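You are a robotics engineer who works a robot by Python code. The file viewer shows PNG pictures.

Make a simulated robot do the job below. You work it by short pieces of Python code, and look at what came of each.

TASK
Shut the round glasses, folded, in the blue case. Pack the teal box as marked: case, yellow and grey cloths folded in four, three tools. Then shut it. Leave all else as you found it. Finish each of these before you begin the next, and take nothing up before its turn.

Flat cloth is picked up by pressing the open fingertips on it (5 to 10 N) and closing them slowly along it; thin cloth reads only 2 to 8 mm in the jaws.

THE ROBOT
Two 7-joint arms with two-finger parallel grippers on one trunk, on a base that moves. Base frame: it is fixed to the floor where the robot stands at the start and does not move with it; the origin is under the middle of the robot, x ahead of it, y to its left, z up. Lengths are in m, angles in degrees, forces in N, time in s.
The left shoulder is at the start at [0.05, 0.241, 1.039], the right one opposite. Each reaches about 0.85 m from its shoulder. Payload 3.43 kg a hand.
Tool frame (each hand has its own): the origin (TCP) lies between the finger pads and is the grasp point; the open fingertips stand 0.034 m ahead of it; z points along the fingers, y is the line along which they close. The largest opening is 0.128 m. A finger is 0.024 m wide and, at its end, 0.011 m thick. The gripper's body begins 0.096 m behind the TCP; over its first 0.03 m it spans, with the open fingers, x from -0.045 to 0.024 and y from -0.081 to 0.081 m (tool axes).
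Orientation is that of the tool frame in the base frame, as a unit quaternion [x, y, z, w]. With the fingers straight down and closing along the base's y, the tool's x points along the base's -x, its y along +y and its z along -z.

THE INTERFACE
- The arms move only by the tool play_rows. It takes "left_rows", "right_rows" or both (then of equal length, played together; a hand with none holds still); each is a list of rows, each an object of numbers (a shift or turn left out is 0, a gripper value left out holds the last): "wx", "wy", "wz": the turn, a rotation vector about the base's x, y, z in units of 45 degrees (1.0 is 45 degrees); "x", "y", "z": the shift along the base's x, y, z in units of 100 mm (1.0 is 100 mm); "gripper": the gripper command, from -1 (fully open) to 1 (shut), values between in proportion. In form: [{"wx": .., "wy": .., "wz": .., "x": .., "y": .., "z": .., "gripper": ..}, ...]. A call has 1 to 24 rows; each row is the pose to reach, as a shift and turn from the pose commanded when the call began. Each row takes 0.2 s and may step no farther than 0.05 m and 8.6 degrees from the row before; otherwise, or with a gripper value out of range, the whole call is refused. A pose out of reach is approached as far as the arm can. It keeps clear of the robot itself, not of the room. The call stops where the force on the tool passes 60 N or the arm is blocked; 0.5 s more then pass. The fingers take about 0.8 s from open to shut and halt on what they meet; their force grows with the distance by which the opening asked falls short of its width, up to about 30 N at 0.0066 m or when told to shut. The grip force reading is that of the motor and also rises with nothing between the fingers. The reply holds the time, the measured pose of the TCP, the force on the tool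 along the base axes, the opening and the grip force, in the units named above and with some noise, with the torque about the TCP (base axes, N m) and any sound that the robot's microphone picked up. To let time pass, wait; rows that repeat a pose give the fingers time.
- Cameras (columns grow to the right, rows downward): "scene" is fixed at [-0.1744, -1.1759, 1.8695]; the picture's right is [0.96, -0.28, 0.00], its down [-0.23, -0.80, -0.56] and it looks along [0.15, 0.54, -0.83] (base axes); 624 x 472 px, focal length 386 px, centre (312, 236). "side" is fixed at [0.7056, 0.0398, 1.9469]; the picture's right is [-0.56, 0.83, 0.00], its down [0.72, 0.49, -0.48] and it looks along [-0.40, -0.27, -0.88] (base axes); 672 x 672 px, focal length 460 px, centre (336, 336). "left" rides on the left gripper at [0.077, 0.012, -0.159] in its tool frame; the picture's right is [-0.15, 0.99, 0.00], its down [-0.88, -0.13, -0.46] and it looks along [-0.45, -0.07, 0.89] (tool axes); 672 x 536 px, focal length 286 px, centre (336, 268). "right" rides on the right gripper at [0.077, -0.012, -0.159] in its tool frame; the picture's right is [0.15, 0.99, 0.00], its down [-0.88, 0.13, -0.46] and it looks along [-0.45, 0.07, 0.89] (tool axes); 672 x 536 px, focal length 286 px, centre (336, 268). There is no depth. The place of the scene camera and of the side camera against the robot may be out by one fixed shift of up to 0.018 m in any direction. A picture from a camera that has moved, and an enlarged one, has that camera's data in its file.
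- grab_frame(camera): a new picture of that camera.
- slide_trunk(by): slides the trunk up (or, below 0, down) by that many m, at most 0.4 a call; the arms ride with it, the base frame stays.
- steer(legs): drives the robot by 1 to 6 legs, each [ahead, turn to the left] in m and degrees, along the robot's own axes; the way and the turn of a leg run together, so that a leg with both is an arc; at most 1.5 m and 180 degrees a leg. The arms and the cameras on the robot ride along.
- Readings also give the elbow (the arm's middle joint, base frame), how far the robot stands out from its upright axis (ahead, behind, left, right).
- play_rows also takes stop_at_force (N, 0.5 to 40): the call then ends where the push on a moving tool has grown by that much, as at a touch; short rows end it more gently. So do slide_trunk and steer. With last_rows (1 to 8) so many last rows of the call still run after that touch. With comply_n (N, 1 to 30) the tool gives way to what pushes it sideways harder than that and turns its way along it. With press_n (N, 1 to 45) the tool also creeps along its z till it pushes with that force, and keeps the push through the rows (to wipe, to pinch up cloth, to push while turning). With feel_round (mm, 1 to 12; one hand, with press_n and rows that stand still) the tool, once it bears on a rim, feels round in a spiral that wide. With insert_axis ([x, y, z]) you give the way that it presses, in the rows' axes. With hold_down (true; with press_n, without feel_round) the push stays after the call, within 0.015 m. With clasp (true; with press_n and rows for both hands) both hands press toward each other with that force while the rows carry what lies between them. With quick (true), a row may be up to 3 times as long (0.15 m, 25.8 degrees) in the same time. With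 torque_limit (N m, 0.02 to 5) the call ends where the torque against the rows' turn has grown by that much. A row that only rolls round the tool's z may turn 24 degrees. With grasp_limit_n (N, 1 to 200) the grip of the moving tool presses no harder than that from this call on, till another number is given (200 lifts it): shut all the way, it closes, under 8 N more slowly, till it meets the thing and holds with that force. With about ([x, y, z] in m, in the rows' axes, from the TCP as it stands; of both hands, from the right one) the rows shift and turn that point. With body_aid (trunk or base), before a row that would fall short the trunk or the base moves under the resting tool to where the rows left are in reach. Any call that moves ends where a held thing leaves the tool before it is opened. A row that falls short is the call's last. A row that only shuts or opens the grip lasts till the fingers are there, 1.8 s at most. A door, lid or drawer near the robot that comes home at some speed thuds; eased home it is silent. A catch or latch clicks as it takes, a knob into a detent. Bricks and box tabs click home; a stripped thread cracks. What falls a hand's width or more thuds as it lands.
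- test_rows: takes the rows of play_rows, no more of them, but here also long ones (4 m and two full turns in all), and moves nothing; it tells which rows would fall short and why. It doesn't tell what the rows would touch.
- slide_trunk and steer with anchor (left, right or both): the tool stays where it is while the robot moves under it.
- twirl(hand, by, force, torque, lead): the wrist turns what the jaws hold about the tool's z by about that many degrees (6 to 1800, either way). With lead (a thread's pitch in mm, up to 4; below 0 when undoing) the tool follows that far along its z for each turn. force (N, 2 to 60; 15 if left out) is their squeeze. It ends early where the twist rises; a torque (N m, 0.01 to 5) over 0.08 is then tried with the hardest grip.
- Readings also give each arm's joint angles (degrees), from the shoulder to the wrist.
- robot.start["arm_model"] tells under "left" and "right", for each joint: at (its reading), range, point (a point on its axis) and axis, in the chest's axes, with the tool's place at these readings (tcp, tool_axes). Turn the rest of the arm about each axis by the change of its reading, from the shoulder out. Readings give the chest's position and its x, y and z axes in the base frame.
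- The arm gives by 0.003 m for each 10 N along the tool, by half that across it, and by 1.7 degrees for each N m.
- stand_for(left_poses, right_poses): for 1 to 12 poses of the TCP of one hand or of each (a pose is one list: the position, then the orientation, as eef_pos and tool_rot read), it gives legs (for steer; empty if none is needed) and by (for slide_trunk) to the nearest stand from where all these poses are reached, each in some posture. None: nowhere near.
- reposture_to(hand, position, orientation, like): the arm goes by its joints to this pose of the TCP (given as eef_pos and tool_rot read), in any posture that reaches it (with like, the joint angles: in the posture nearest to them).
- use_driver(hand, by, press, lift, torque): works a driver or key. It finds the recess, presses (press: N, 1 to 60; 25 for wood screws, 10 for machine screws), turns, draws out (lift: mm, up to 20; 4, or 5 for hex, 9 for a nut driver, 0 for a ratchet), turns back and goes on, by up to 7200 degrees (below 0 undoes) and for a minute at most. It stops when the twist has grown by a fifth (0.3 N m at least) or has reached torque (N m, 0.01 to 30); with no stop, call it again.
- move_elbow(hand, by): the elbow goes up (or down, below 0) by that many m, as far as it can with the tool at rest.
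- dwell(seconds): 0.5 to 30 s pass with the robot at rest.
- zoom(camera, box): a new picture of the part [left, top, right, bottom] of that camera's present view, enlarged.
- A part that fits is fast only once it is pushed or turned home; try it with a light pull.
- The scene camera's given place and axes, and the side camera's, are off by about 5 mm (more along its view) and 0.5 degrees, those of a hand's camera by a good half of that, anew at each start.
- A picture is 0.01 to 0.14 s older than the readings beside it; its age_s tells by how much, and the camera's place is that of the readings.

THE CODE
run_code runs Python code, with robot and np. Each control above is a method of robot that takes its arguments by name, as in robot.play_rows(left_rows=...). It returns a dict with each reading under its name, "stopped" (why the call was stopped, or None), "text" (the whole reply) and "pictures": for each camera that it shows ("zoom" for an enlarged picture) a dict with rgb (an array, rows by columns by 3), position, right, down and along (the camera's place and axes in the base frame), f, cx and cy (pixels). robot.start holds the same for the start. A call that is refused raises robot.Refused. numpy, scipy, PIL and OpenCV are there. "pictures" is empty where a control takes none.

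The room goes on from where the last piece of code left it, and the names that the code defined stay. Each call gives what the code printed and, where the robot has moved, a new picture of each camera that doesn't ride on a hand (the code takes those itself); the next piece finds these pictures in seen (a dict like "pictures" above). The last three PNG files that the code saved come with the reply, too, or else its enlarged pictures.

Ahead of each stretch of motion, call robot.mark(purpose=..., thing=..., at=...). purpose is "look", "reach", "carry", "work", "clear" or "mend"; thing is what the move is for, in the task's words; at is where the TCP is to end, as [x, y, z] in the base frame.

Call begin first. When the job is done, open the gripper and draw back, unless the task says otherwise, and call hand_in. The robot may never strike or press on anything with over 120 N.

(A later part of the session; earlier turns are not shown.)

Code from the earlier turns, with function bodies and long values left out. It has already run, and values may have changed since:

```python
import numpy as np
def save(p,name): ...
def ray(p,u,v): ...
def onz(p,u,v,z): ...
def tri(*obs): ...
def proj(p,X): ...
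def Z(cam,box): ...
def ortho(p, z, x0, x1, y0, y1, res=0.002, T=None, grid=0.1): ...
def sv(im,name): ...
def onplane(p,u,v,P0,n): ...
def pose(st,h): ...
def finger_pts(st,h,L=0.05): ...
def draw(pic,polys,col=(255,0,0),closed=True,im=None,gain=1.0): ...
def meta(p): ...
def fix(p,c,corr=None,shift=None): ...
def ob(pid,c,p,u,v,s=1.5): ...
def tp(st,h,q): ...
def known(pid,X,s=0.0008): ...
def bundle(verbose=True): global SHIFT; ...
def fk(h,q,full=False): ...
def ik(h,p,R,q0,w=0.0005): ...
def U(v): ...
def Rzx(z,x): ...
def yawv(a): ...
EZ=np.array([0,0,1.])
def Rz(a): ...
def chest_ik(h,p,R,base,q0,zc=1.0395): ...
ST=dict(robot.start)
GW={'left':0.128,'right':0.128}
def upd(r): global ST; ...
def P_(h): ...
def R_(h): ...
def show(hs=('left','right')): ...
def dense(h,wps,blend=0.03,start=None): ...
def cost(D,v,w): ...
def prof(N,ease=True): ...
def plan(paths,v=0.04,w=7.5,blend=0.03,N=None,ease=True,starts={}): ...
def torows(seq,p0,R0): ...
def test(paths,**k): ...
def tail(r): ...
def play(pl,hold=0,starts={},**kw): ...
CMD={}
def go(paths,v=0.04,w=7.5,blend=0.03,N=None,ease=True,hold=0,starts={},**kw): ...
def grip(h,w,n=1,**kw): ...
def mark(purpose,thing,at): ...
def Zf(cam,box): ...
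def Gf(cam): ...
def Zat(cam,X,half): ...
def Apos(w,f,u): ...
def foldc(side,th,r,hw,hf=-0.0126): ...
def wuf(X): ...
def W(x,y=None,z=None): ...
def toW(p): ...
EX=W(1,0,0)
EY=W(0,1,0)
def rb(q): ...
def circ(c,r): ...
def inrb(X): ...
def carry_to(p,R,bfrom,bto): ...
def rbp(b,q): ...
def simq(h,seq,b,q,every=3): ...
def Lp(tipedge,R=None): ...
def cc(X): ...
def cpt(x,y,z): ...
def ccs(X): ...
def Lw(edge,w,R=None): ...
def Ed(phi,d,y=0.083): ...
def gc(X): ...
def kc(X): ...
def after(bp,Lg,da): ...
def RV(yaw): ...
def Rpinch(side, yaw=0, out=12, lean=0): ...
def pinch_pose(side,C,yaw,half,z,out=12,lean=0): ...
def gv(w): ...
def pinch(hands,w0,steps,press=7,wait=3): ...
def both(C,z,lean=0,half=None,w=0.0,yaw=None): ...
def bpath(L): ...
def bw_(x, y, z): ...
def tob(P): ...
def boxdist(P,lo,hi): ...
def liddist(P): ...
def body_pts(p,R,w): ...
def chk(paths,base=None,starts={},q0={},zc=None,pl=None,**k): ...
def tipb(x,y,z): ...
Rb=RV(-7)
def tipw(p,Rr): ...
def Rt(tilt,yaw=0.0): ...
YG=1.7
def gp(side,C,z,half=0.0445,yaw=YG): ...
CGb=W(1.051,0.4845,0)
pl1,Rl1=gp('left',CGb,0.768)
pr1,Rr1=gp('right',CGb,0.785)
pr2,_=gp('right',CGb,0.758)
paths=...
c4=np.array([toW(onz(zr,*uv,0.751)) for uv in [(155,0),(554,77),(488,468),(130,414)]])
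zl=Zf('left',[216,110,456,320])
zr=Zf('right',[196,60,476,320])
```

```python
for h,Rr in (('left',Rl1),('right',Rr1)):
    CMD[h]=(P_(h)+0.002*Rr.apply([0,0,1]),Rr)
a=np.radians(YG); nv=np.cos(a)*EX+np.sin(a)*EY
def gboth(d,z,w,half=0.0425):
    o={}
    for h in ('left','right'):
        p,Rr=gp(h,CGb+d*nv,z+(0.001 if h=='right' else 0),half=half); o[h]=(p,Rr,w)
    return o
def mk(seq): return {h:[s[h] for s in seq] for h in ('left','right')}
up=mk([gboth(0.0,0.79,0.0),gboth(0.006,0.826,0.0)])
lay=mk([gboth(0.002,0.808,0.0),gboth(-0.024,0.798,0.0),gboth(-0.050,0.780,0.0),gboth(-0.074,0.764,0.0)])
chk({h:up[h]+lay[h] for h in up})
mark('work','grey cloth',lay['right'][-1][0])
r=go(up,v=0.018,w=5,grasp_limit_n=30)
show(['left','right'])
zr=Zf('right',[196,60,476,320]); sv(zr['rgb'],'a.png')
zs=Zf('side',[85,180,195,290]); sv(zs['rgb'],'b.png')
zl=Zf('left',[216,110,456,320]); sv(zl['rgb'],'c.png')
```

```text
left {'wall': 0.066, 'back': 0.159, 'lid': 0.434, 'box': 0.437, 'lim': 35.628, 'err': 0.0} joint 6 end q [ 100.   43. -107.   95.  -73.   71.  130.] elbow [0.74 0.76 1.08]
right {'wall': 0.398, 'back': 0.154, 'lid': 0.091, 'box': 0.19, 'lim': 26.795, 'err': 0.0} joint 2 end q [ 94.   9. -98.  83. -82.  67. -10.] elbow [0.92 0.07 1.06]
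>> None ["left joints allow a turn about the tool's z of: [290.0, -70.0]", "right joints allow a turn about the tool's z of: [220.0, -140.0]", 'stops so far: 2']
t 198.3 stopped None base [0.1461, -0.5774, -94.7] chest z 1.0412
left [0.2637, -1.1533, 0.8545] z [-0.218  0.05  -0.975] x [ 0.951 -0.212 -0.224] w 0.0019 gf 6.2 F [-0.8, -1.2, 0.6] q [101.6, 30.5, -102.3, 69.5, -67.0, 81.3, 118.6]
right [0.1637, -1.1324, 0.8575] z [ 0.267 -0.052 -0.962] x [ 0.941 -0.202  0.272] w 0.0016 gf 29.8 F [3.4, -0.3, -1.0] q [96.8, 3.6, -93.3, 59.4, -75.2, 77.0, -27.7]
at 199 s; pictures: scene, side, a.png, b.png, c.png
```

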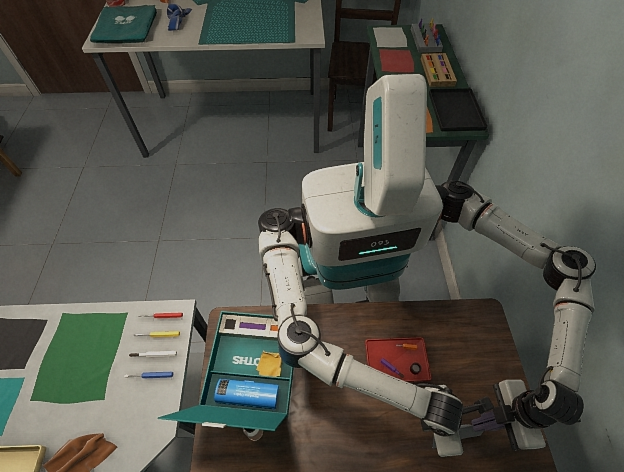

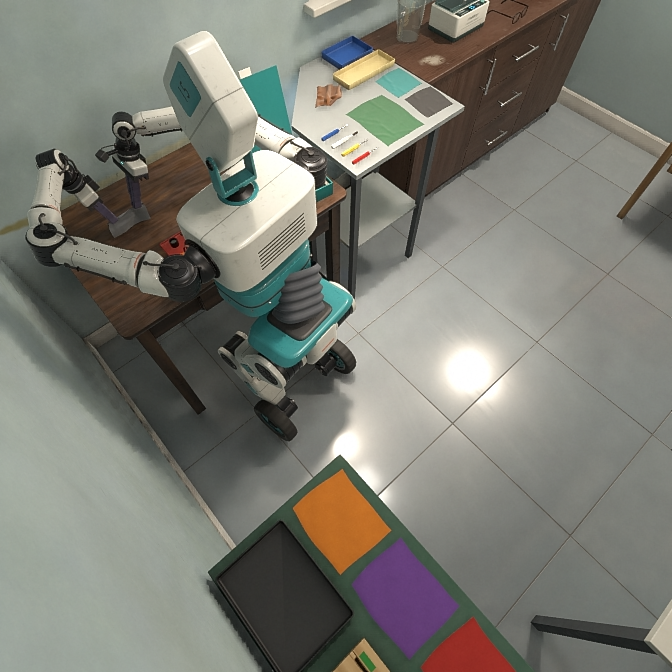

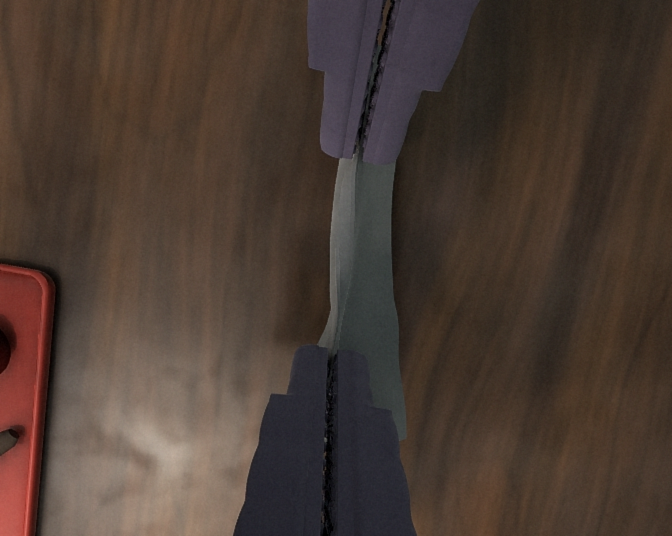

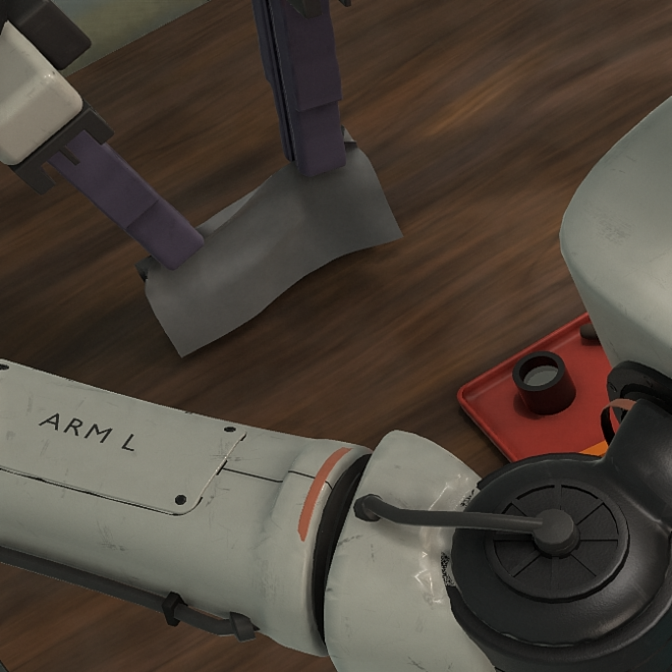

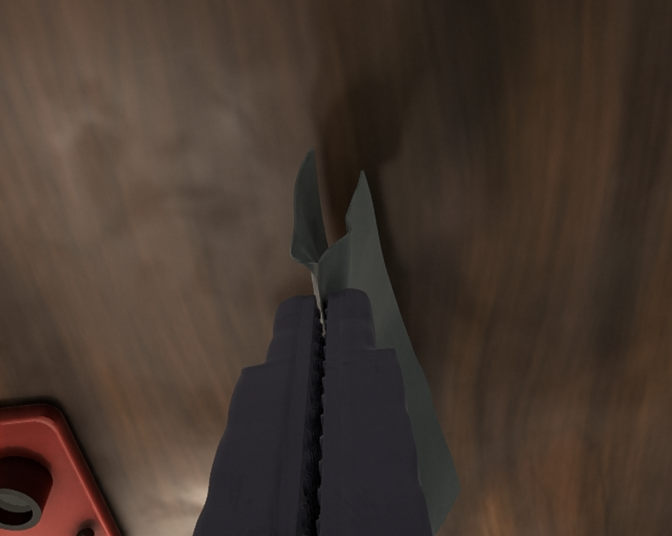

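```python
r=go(lay,v=0.013,w=5,blend=0.008)
show(['left','right'])
for h in ['left','right']: print(h,np.round(toW(tp(ST,h,[0,0,0.034])),4))
zr=Zf('right',[226,60,506,320]); sv(zr['rgb'],'a.png')
zs=Zf('scene',[408,385,498,455]); sv(zs['rgb'],'b.png')
zl=Zf('left',[236,110,476,320]); sv(zl['rgb'],'c.png')
```

```text
>> None ["left joints allow a turn about the tool's z of: [300.0, -40.0]", "right joints allow a turn about the tool's z of: [210.0, -160.0]", 'stops so far: 2']
t 201.4 stopped None base [0.1461, -0.5774, -94.7] chest z 1.0412
left [0.2815, -1.0749, 0.797] z [-0.221  0.045 -0.974] x [ 0.952 -0.205 -0.226] w 0.0019 gf 5.8 F [-0.8, -0.4, 0.2] q [99.5, 43.4, -105.7, 95.1, -73.9, 71.6, 130.3]
right [0.1814, -1.0538, 0.7972] z [ 0.267 -0.055 -0.962] x [ 0.939 -0.209  0.272] w 0.0016 gf 29.9 F [2.0, -1.1, 1.1] q [93.8, 9.4, -98.0, 83.3, -82.6, 67.5, -9.5]
left [0.9752 0.5255 0.7639]
right [0.9782 0.4402 0.7645]
at 201 s; pictures: scene, side, a.png, b.png, c.png
```

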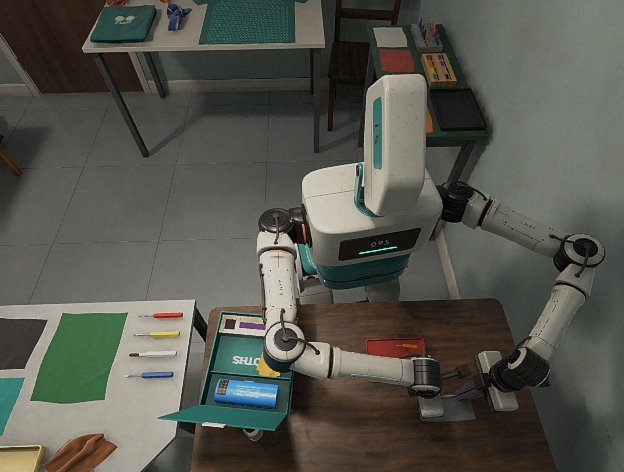

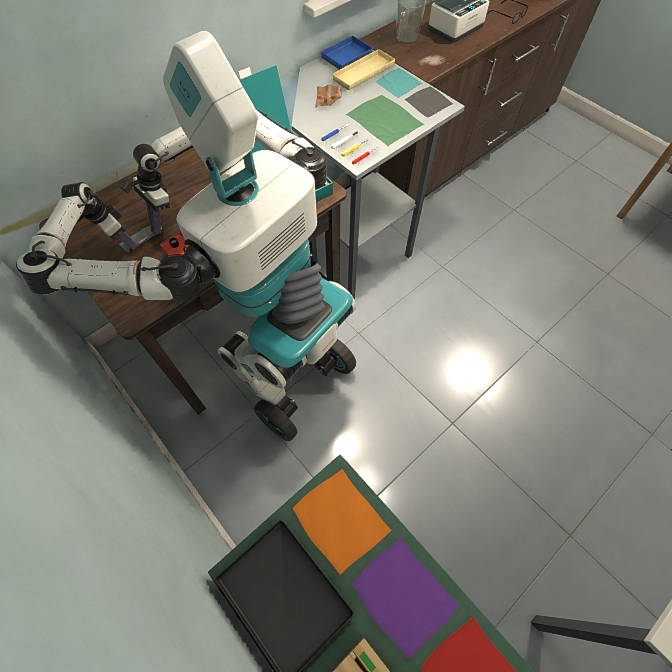

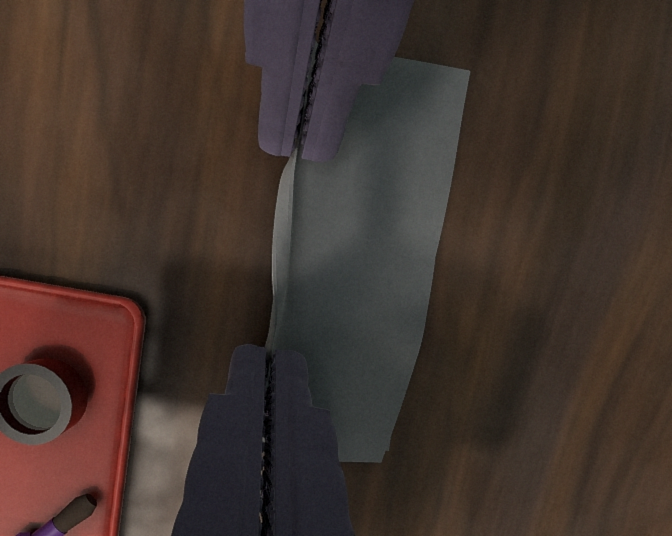

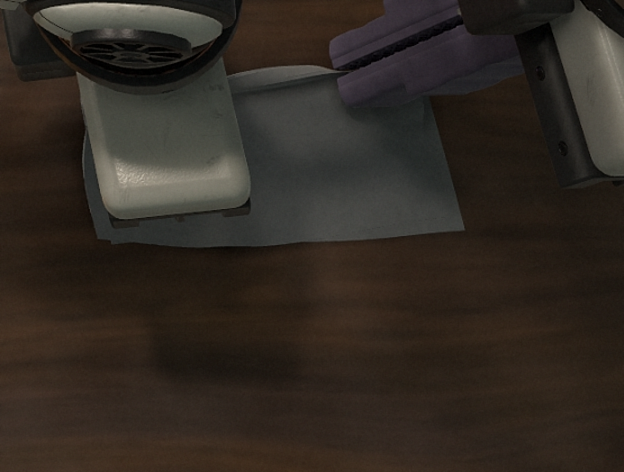

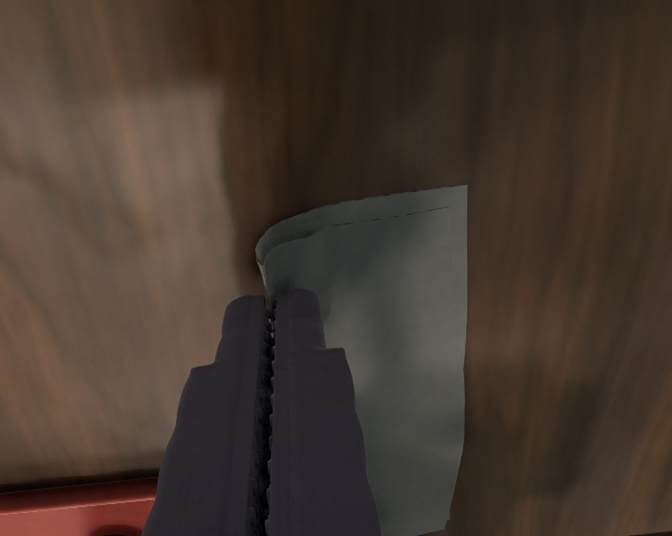

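```python
rel=mk([gboth(-0.081,0.768,0.018),gboth(-0.080,0.795,0.018)])
pLp=tipw(W(1.04,0.645,0.84),Rt(7)); 
pRh=W(1.003,0.478,0.80+0.034)
paths={'left':rel['left']+[(tipw(W(1.0,0.60,0.825),Rt(11)),Rt(11),0.018),(pLp,Rt(7),0.018)],
       'right':rel['right']+[(pRh,RV(2),0.032)]}
chk(paths)
pl=plan(paths,v=0.03,w=7.5,blend=0.008)
def boxpts(p,Rr):
    P=[[x,y,z] for x in (-0.05,0.03) for y in (-0.085,0,0.085) for z in (-0.096,-0.13,-0.16)]+[[0.077,0,-0.159],[0.097,0,-0.159],[0,0,0.034],[0,0,0],[0,0,-0.05]]
    return p+Rr.apply(P)
for a_,b_ in zip(pl['left'],pl['right']):
    A_=boxpts(a_[0],a_[1]);B_=boxpts(b_[0],b_[1])
    print(round(np.linalg.norm(A_[:,None]-B_[None],axis=2).min(),3), np.round(toW(a_[0]+a_[1].apply([0,0,0.034])),3), np.round(toW(b_[0]+b_[1].apply([0,0,0.034])),3), round(np.degrees(np.arctan2(b_[1].apply([1,0,0])@EY,b_[1].apply([1,0,0])@EX))))
```

```text
left {'wall': 0.059, 'back': 0.171, 'lid': 0.436, 'box': 0.437, 'lim': 26.627, 'err': 0.0} joint 6 end q [ 105.   39. -104.   67.  -71.   88.  107.] elbow [0.75 0.75 1.1 ]
right {'wall': 0.325, 'back': 0.188, 'lid': 0.092, 'box': 0.199, 'lim': 6.375, 'err': 0.0} joint 2 end q [ 100.  -17. -103.   45.  -72.   86.   67.] elbow [0.88 0.2  1.09]
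0.045 [0.971 0.525 0.766] [0.972 0.44  0.775] 92
0.046 [0.969 0.525 0.779] [0.974 0.442 0.795] 87
0.039 [0.97  0.526 0.793] [0.977 0.445 0.796] 80
0.045 [0.975 0.538 0.8  ] [0.98  0.448 0.797] 72
0.044 [0.98  0.55  0.805] [0.983 0.451 0.797] 64
0.046 [0.985 0.563 0.81 ] [0.986 0.455 0.797] 56
0.051 [0.99  0.575 0.815] [0.989 0.458 0.798] 49
0.057 [0.995 0.588 0.82 ] [0.991 0.461 0.798] 41
0.056 [1.001 0.6   0.825] [0.994 0.464 0.798] 34
0.051 [1.01  0.611 0.829] [0.996 0.467 0.799] 26
0.047 [1.019 0.622 0.832] [0.998 0.471 0.799] 19
0.046 [1.029 0.632 0.836] [1.001 0.474 0.799] 11
0.048 [1.036 0.641 0.839] [1.002 0.477 0.8  ] 5
0.05 [1.04  0.645 0.84 ] [1.003 0.478 0.8  ] 2
at 201 s; pictures: none, as the robot has not moved
```

```python
mark('clear','grey cloth',pRh)
r=robot.play_rows(left_rows=[{'gripper':gv(0.018)}],right_rows=[{'gripper':gv(0.018)}],grasp_limit_n=30); upd(r)
GW['left']=0.018; GW['right']=0.018
r=go(paths,v=0.03,w=7.5,blend=0.008)
show(['left','right'])
for h in ['left','right']: print(h,np.round(toW(tp(ST,h,[0,0,0.034])),4),np.round(toW(ST[h+'_elbow']),3))
zr=Zf('right',[206,120,466,320]); sv(zr['rgb'],'a.png')
zs=Zf('scene',[408,380,498,450]); sv(zs['rgb'],'b.png')
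zd=Zf('side',[95,195,185,285]); sv(zd['rgb'],'c.png')
```

```text
>> None ["left joints allow a turn about the tool's z of: [280.0, -70.0]", "right joints allow a turn about the tool's z of: [100.0, -240.0]", 'stops so far: 2']
t 205.4 stopped None base [0.1461, -0.5774, -94.7] chest z 1.0414
left [0.3778, -1.1664, 0.8742] z [-0.117  0.033 -0.993] x [ 0.962 -0.244 -0.121] w 0.0179 gf 0.1 F [-1.1, 0.1, -0.4] q [105.3, 38.8, -104.8, 66.8, -70.5, 88.3, 106.9]
right [0.2208, -1.0877, 0.8336] z [-0.003  0.003 -1.   ] x [-0.207 -0.978 -0.003] w 0.0307 gf 0.1 F [-0.2, -1.1, -0.8] q [100.2, -15.8, -103.5, 46.8, -71.6, 85.3, 67.9]
left [1.0402 0.6446 0.8405] [0.748 0.747 1.103]
right [1.0019 0.4773 0.7996] [0.882 0.203 1.089]
at 205 s; pictures: scene, side, a.png, b.png, c.png
```

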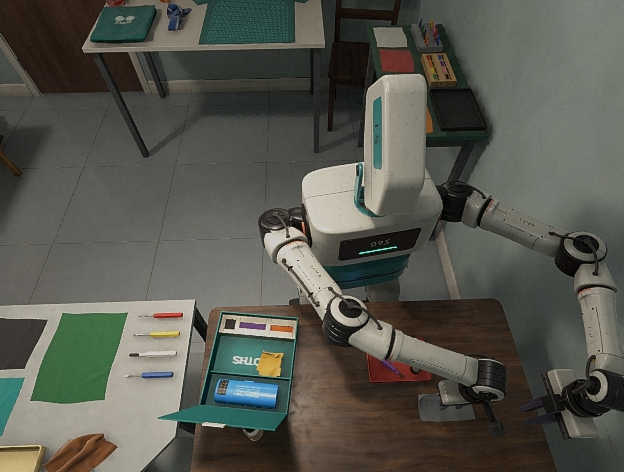

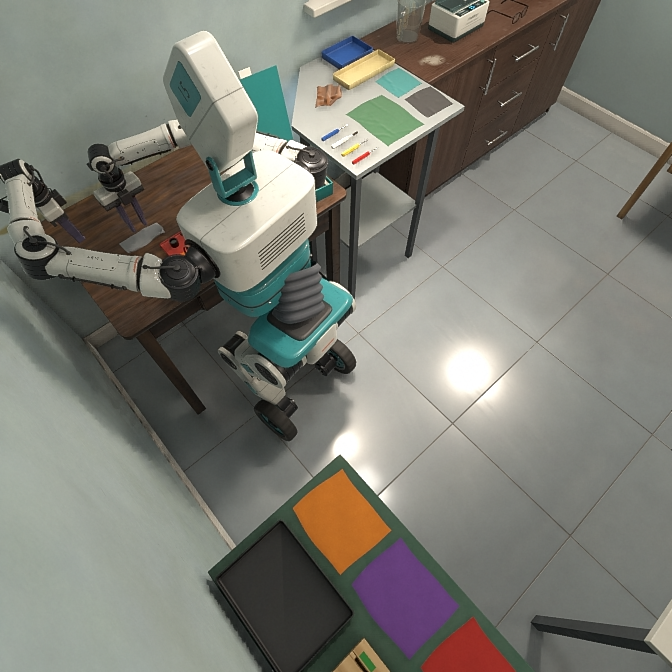

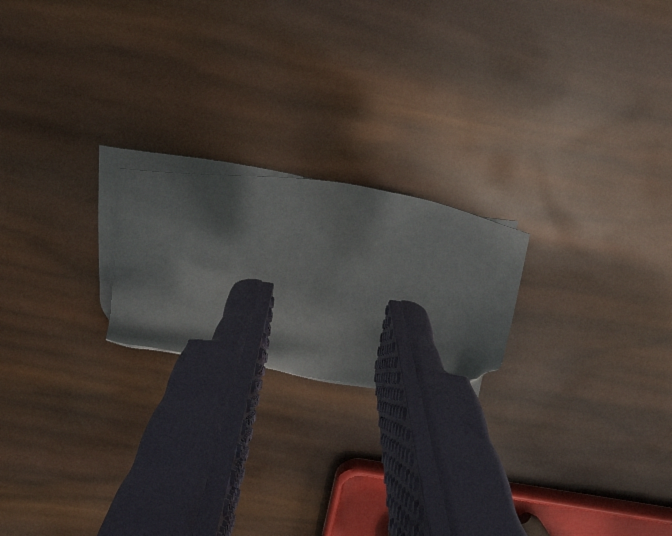

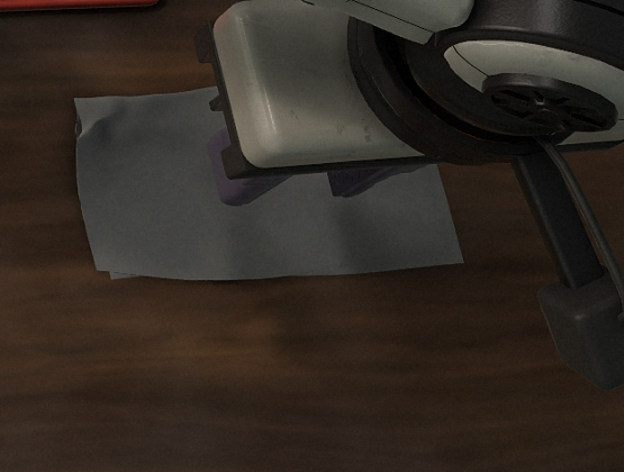

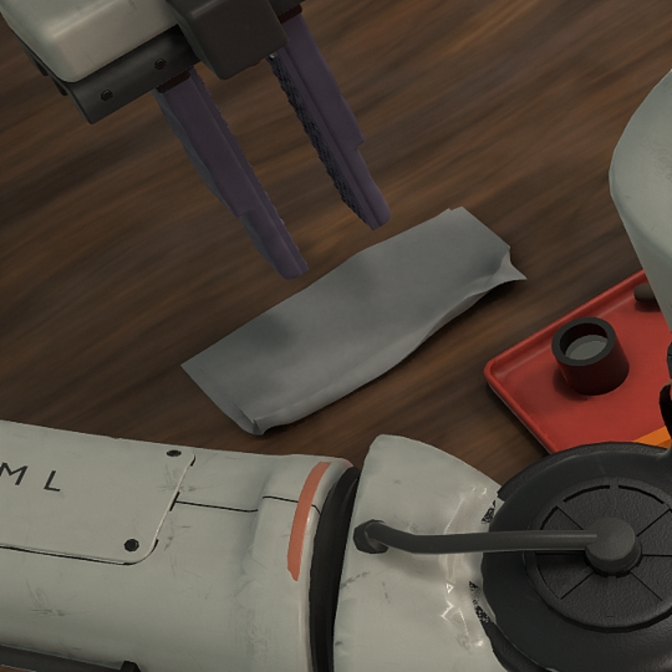

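```python
for uv,zz in [((99,145),0.751),((529,235),0.753),((515,220),0.751),((107,340),0.758),((479,395),0.752),((305,178),0.753),((310,378),0.757)]:
    print(uv,np.round(toW(onz(zr,*uv,zz)),4))
for uv,zz in [((464,263),0.751),((96,270),0.753),((112,279),0.751),((74,98),0.752)]:
    print(uv,np.round(toW(onz(zs,*uv,zz)),4))
for uv,zz in [((180,365),0.751),((464,208),0.753),((526,279),0.752),((257,434),0.753)]:
    print(uv,np.round(toW(onz(zd,*uv,zz)),4))
```

```text
(99, 145) [1.0296 0.5562 0.751 ]
(529, 235) [1.0275 0.4143 0.753 ]
(515, 220) [1.0311 0.4198 0.751 ]
(107, 340) [0.966  0.5489 0.758 ]
(479, 395) [0.9662 0.414  0.752 ]
(305, 178) [1.032  0.4905 0.753 ]
(310, 378) [0.964 0.477 0.757]
(464, 263) [1.0312 0.5552 0.751 ]
(96, 270) [1.0289 0.4116 0.753 ]
(112, 279) [1.032  0.4176 0.751 ]
(74, 98) [0.9659 0.4151 0.752 ]
(180, 365) [1.0301 0.5558 0.751 ]
(464, 208) [1.0247 0.4132 0.753 ]
(526, 279) [0.9698 0.4142 0.752 ]
(257, 434) [0.9703 0.5499 0.753 ]
at 205 s; pictures: none, as the robot has not moved
```

```python
C3=W(0.998,0.4835,0)
p2=C3+(0.755+0.034)*EZ
mark('reach','grey cloth',p2)
r=go({'right':[(p2,RV(0),0.032)]},v=0.025,w=6)
show(['right'])
mark('work','grey cloth',p2-0.004*EZ)
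r=pinch(['right'],0.030,[0.022,0.014,0.0])
show(['right']); print(np.round(CMD['right'][0]-P_('right'),4))
z=Zf('right',[216,130,456,320]); sv(z['rgb'],'a.png')
zd=Zf('side',[95,195,185,285]); sv(zd['rgb'],'b.png')
```

```text
>> None ["right joints allow a turn about the tool's z of: [80.0, -240.0]", 'stops so far: 2']
t 206.3 stopped None base [0.1461, -0.5774, -94.7] chest z 1.0414
right [0.2281, -1.0856, 0.7897] z [-0.006 -0.005 -1.   ] x [-0.24  -0.971  0.006] w 0.0307 gf 0.1 F [-0.1, -0.3, 0.8] q [96.0, -17.3, -106.2, 46.3, -73.8, 81.3, 70.8]
["right joints allow a turn about the tool's z of: [80.0, -240.0]", 'stops so far: 2']
t 212.6 stopped None base [0.1461, -0.5774, -94.7] chest z 1.0414
right [0.2282, -1.0864, 0.7857] z [ 0.005 -0.003 -1.   ] x [-0.241 -0.97   0.002] w 0.0061 gf 16.4 F [1.7, -0.6, 6.5] q [95.3, -17.0, -106.1, 46.2, -73.8, 80.7, 70.5]
[-0.0005  0.0011  0.0033]
at 213 s; pictures: scene, side, a.png, b.png
```

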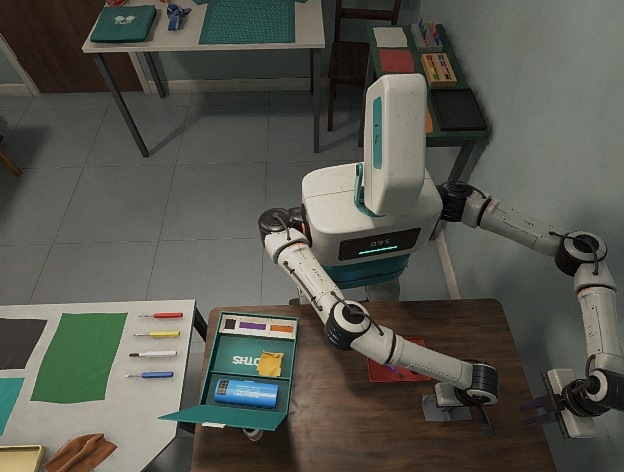

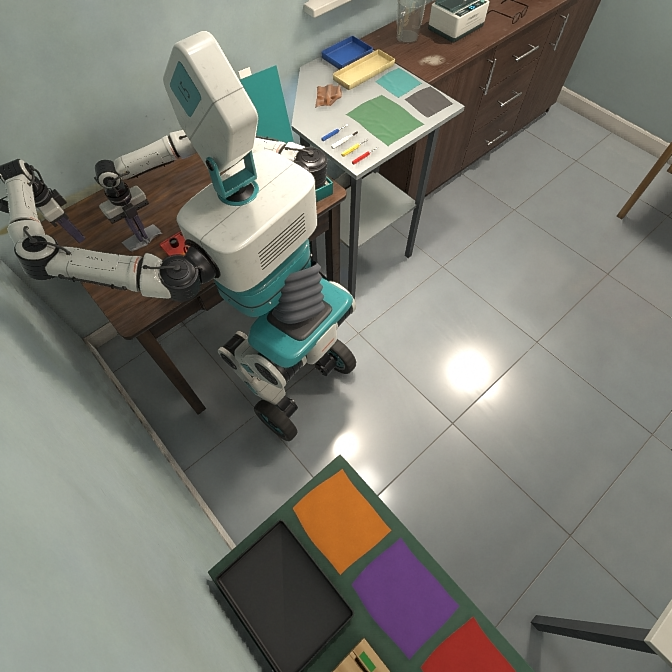

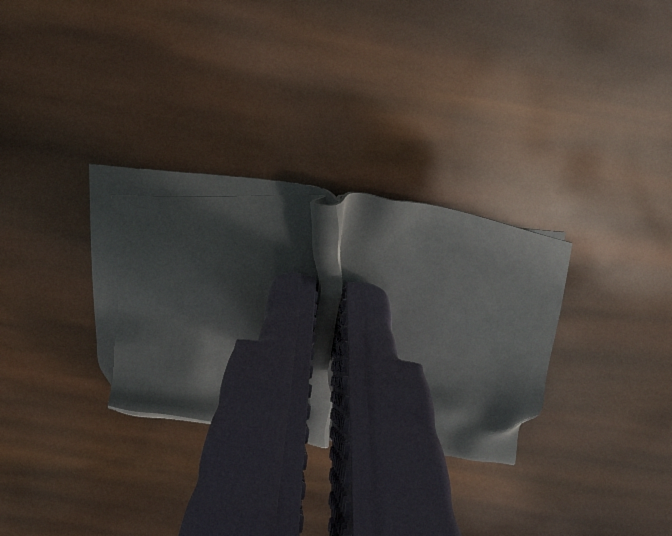

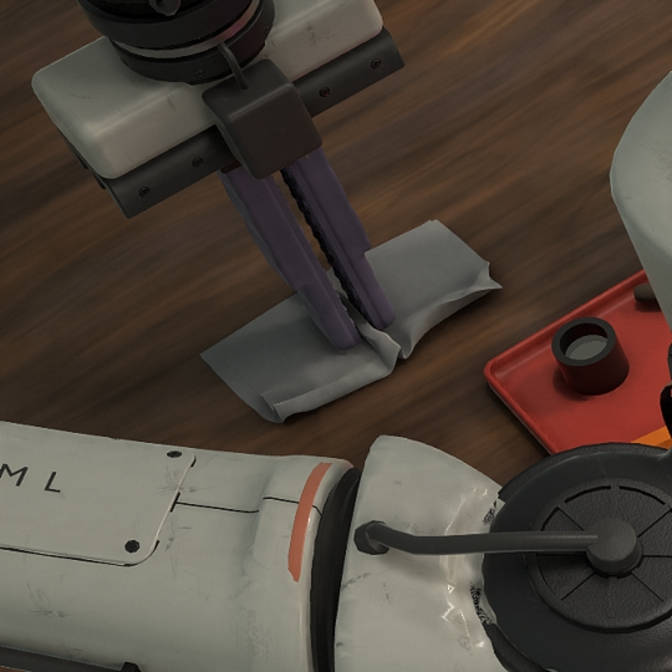

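```python
CMD['right']=(P_('right')-0.002*EZ,RV(0))
pA=W(0.995,0.478,0.835+0.034); pB=W(0.93,0.33,0.878+0.034); pC=W(0.875,0.17,0.88+0.034)
paths={'right':[(pA,RV(0),0.0),(pB,RV(-3),0.0),(pC,RV(-6),0.0)]}
chk(paths)
mark('carry','grey cloth',tipb(0.84,-0.06,0.766))
r=go(paths,v=0.03,w=6,grasp_limit_n=200)
show(['right'])
tip=tp(ST,'right',[0,0,0.034]); print(np.round(toW(tip),4))
z1=Zf('right',[266,150,406,280]); sv(z1['rgb'],'a.png')
uv=np.ravel(proj(Gf('scene'),tip-0.03*EZ))
z2=Zf('scene',[int(uv[0]-30),int(uv[1]-24),int(uv[0]+30),int(uv[1]+24)]); sv(z2['rgb'],'b.png')
pr=Gf('right'); sv(pr['rgb'],'c.png')
```

```text
right {'wall': 0.322, 'back': 0.193, 'lid': 0.136, 'box': 0.203, 'lim': 5.937, 'err': 0.0} joint 2 end q [120.  47. -99. 127. -66.  88.  93.] elbow [ 0.84 -0.13  1.15]
>> None ["right joints allow a turn about the tool's z of: [100.0, -270.0]", 'stops so far: 2']
t 216.1 stopped None base [0.1462, -0.5774, -94.7] chest z 1.0407
right [-0.0471, -0.8895, 0.9102] z [-0.003  0.    -1.   ] x [-0.341 -0.94   0.   ] w 0.0061 gf 15.9 F [0.6, -0.8, -1.0] q [119.5, 48.1, -99.5, 127.8, -66.8, 88.5, 92.9]
[0.8745 0.1694 0.8762]
at 217 s; pictures: scene, side, a.png, b.png, c.png
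```

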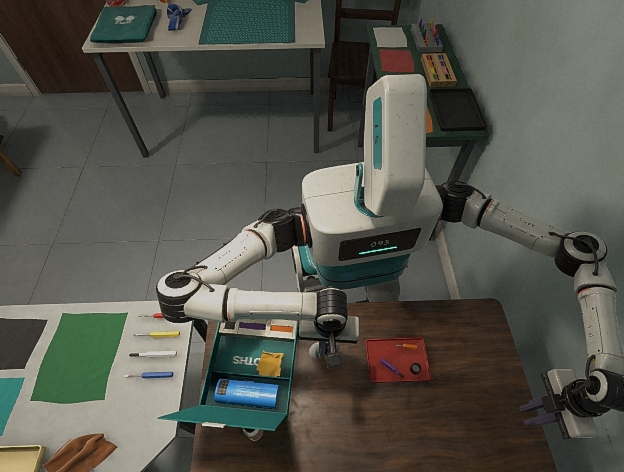

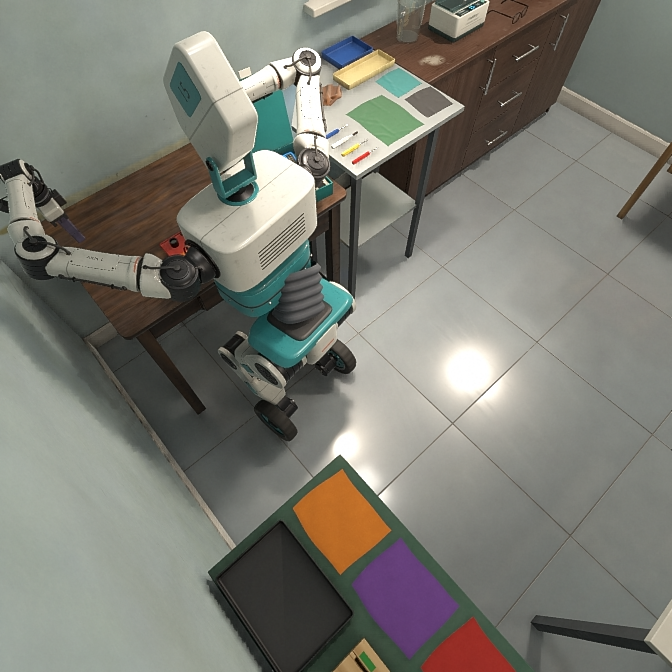

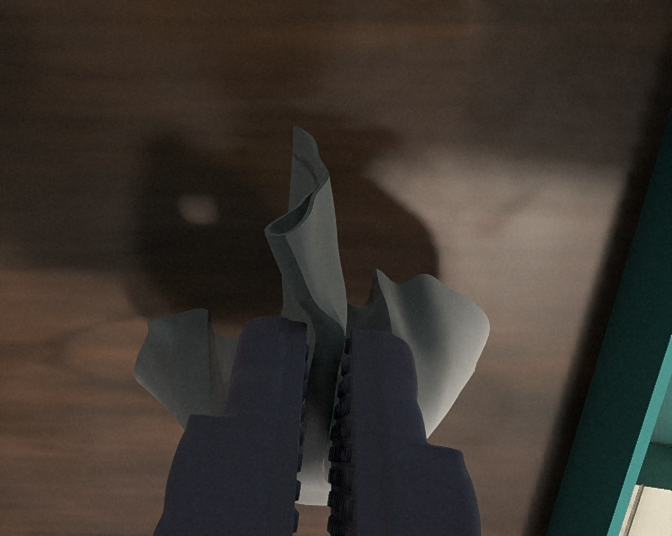

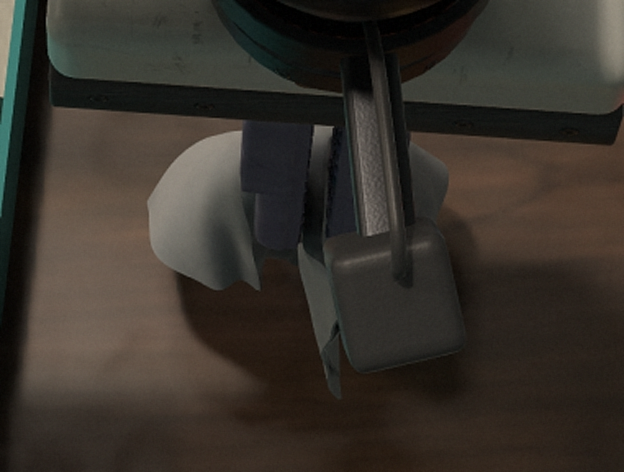

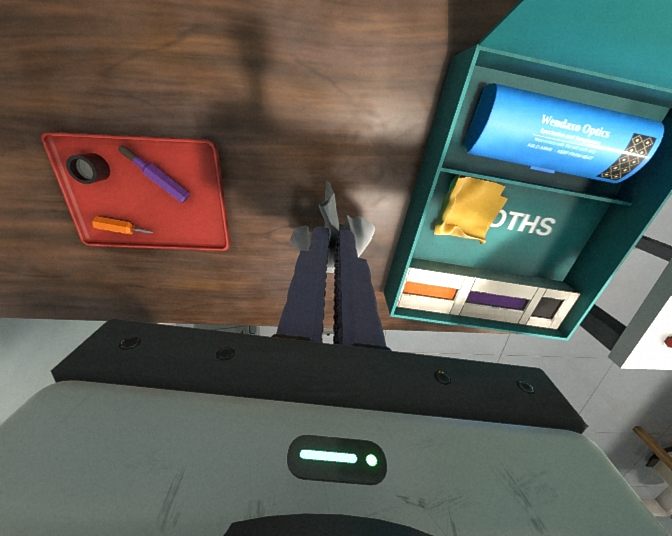

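```python
XG=0.838
wp=[(tipb(XG,0.122,0.832),Rb,0.0),(tipb(XG,0.075,0.826),Rb,0.0),(tipb(XG,0.025,0.838),Rb,0.0),(tipb(XG,-0.022,0.826),Rb,0.0)]
chk({'right':wp})
r=go({'right':wp},v=0.02,w=6,blend=0.015)
show(['right'])
tip=tp(ST,'right',[0,0,0.034]); print(np.round(tob(tip),4))
z1=Zf('right',[246,140,426,290]); sv(z1['rgb'],'a.png')
z2=Zf('scene',[215,325,295,390]); sv(z2['rgb'],'b.png')
```

```text
right {'wall': 0.649, 'back': 0.319, 'lid': 0.095, 'box': 0.149, 'lim': 5.738, 'err': 0.0} joint 4 end q [ 119.   94. -104.  138.  -81.  101.   61.] elbow [ 0.66 -0.26  1.03]
>> None ["right joints allow a turn about the tool's z of: [110.0, -230.0]", 'stops so far: 2']
t 219.7 stopped None base [0.1461, -0.5774, -94.7] chest z 1.0407
right [-0.2357, -0.8188, 0.8597] z [-0.006  0.001 -1.   ] x [-0.359 -0.933  0.001] w 0.0061 gf 15.8 F [1.3, -0.4, 0.3] q [115.6, 94.8, -101.2, 137.5, -80.9, 101.4, 60.1]
[ 0.8382 -0.0226  0.8257]
at 220 s; pictures: scene, side, a.png, b.png
```

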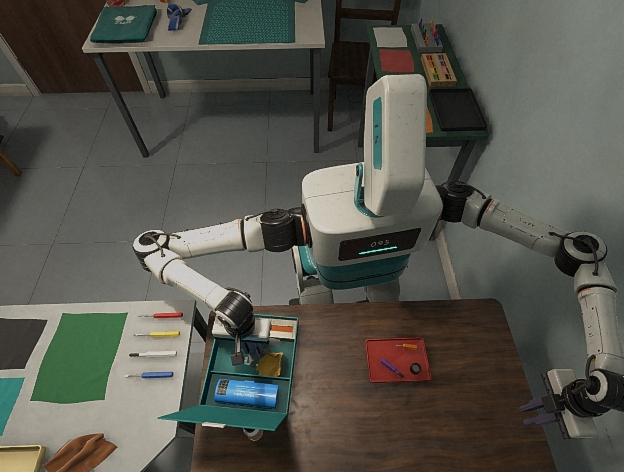

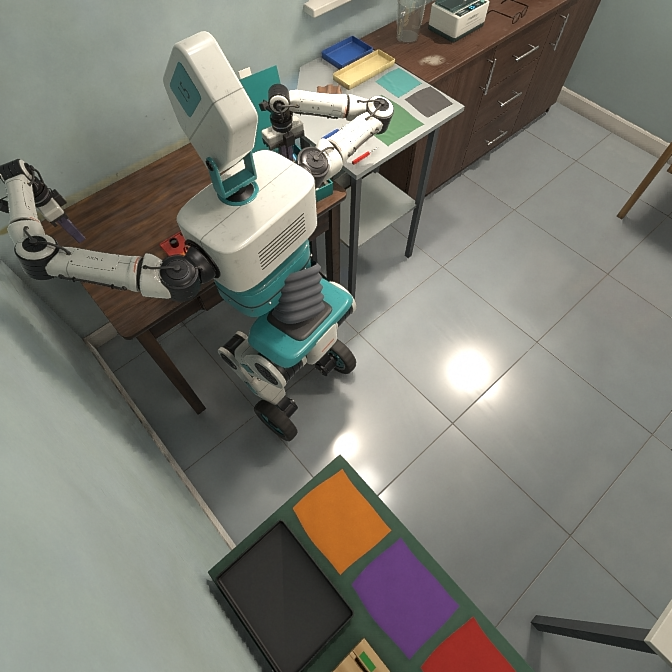

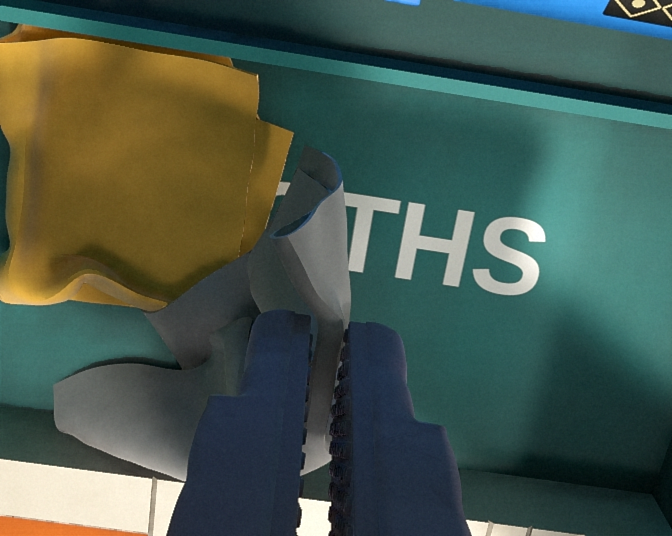

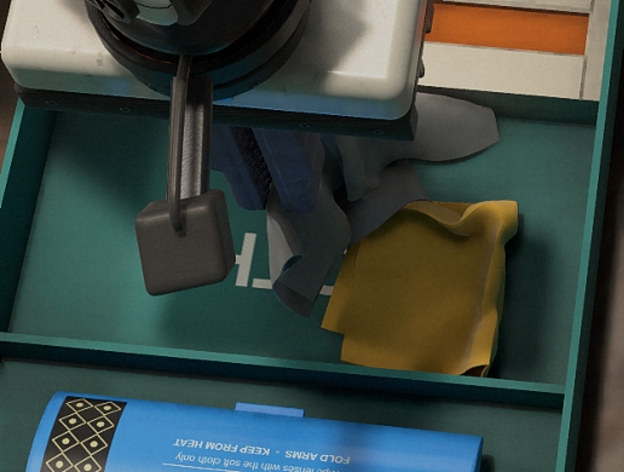

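```python
wl=[(tipb(0.841,-0.042,0.803),Rb,0.0),(tipb(0.843,-0.068,0.782),Rb,0.0),(tipb(0.845,-0.094,0.766),Rb,0.0)]
chk({'right':wl})
mark('work','grey cloth',wl[-1][0])
r=go({'right':wl},v=0.012,w=6,blend=0.008)
show(['right'])
tip=tp(ST,'right',[0,0,0.034]); print(np.round(tob(tip),4))
z1=Zf('right',[216,140,416,300]); sv(z1['rgb'],'a.png')
z2=Zf('scene',[205,325,285,390]); sv(z2['rgb'],'b.png')
```

```text
right {'wall': 0.857, 'back': 0.34, 'lid': 0.072, 'box': 0.089, 'lim': 7.41, 'err': 0.0} joint 4 end q [ 110.  108. -107.  133.  -93.   95.   42.] elbow [ 0.59 -0.26  1.01]
>> None ["right joints allow a turn about the tool's z of: [130.0, -210.0]", 'stops so far: 2']
t 222.4 stopped None base [0.1461, -0.5774, -94.7] chest z 1.0405
right [-0.3047, -0.7996, 0.8007] z [ 0.003 -0.001 -1.   ] x [-0.357 -0.934 -0.001] w 0.0061 gf 15.7 F [0.5, -0.6, -0.6] q [112.9, 108.5, -109.2, 132.2, -93.5, 96.6, 41.0]
[ 0.8449 -0.0936  0.7667]
at 222 s; pictures: scene, side, a.png, b.png
```

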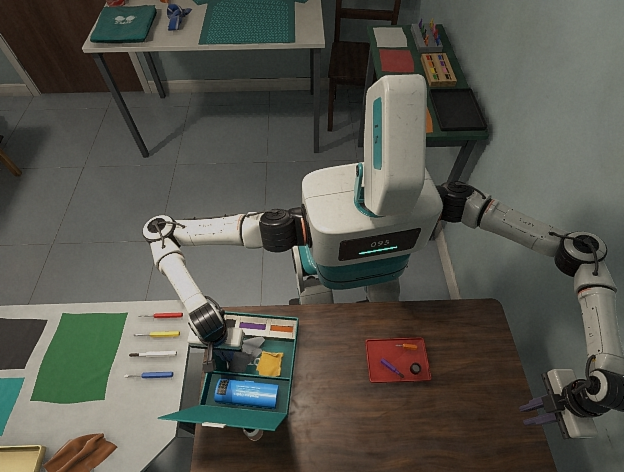

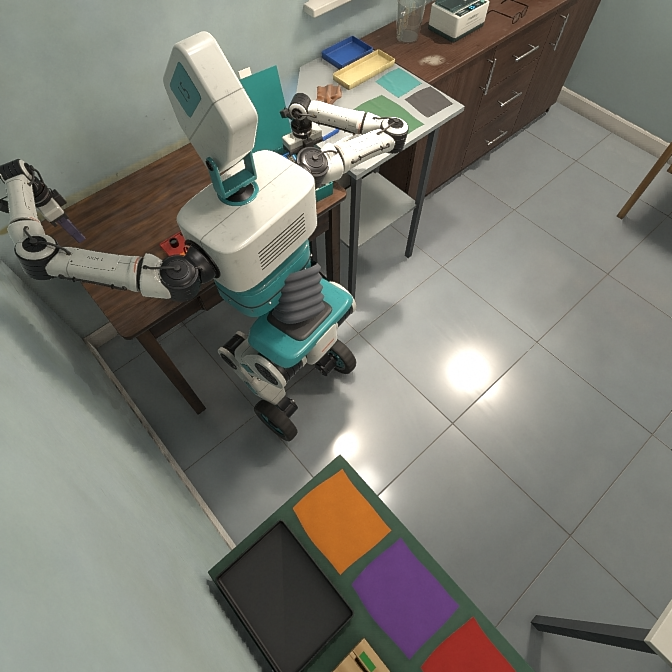

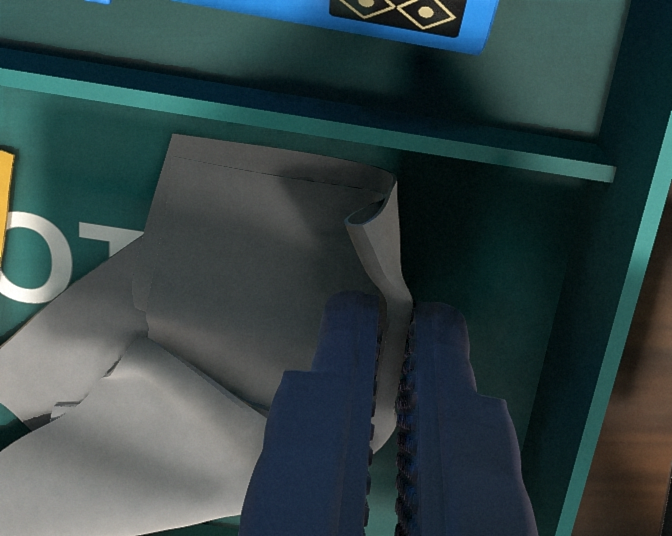

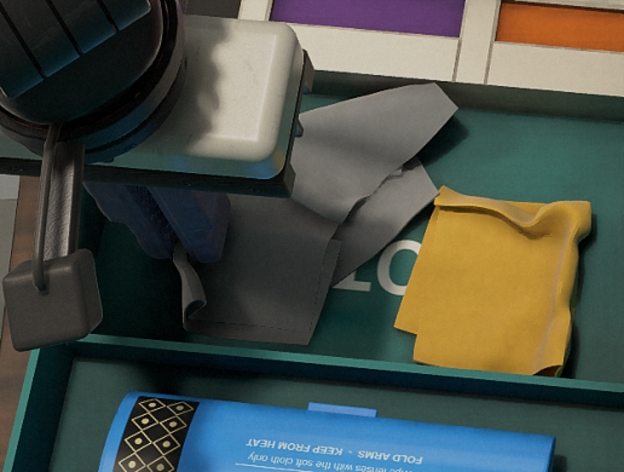

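```python
z1=Zf('right',[166,150,386,330]); 
def brighten(im,g=1.6): return np.clip(255*(im.astype(float)/255*g)**0.9,0,255).astype(np.uint8)
sv(brighten(z1['rgb']),'a.png')
z2=Zf('scene',[218,332,274,378]); sv(brighten(z2['rgb']),'b.png')
z3=Zf('right',[236,180,346,290]); sv(brighten(z3['rgb']),'c.png')
```

```text
at 222 s; pictures: a.png, b.png, c.png
```

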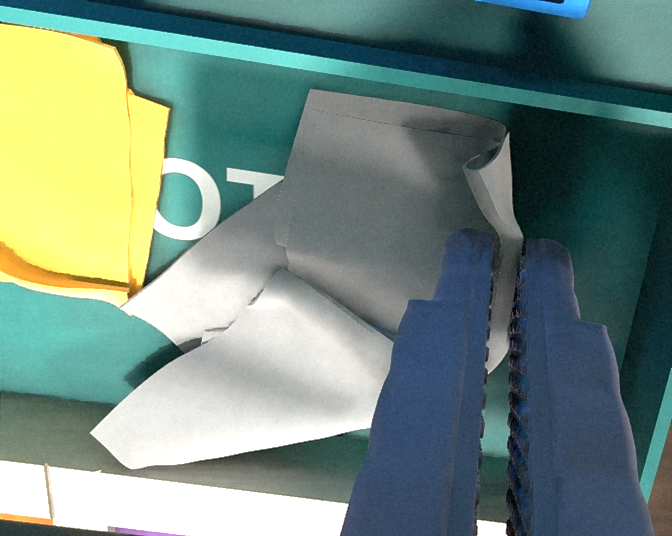

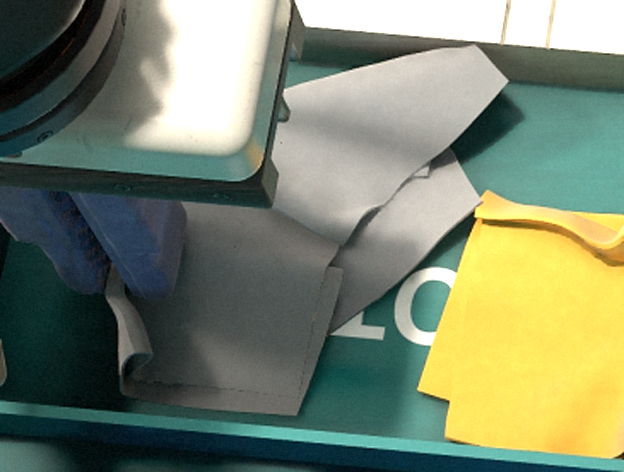

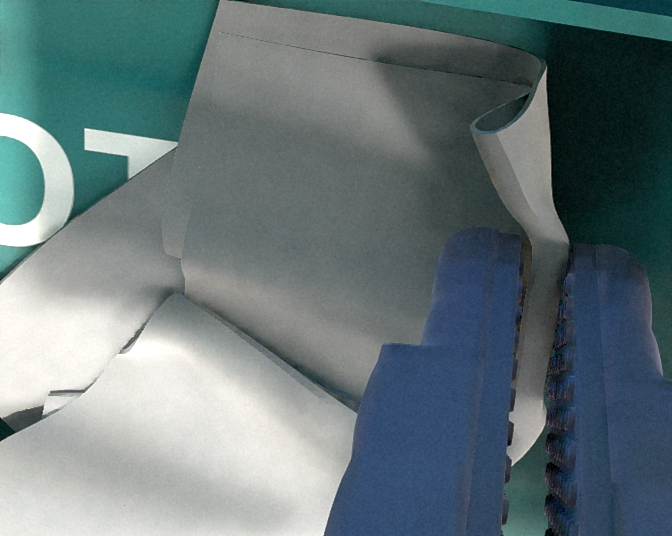

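```python
def RL(yaw,lean):
    a=np.radians(yaw); xv=np.cos(a)*EX+np.sin(a)*EY; t=np.radians(lean)
    return Rzx(-np.cos(t)*EZ+np.sin(t)*xv, np.cos(t)*xv+np.sin(t)*EZ)
H0=W(1.0,0.42,0.895)
paths={'right':[(tipb(0.84,-0.075,0.85),Rb,0.0),(tipb(0.84,-0.03,0.925),Rb,0.0),(tipw(W(0.885,0.17,0.93),RL(8,12)),RL(8,12),0.0),(tipw(H0,RL(45,48)),RL(45,48),0.0)]}
chk(paths)
print(test(paths)['text'])
```

```text
right {'wall': 0.466, 'back': 0.293, 'lid': 0.079, 'box': 0.112, 'lim': 1.0, 'err': 0.0} joint 6 end q [ 106.   25.  -98.  121. -125.   61.   74.] elbow [ 0.91 -0.02  1.12]
test 17 rows: every row is in reach
every row is in reach
at 222 s; pictures: scene, side
```

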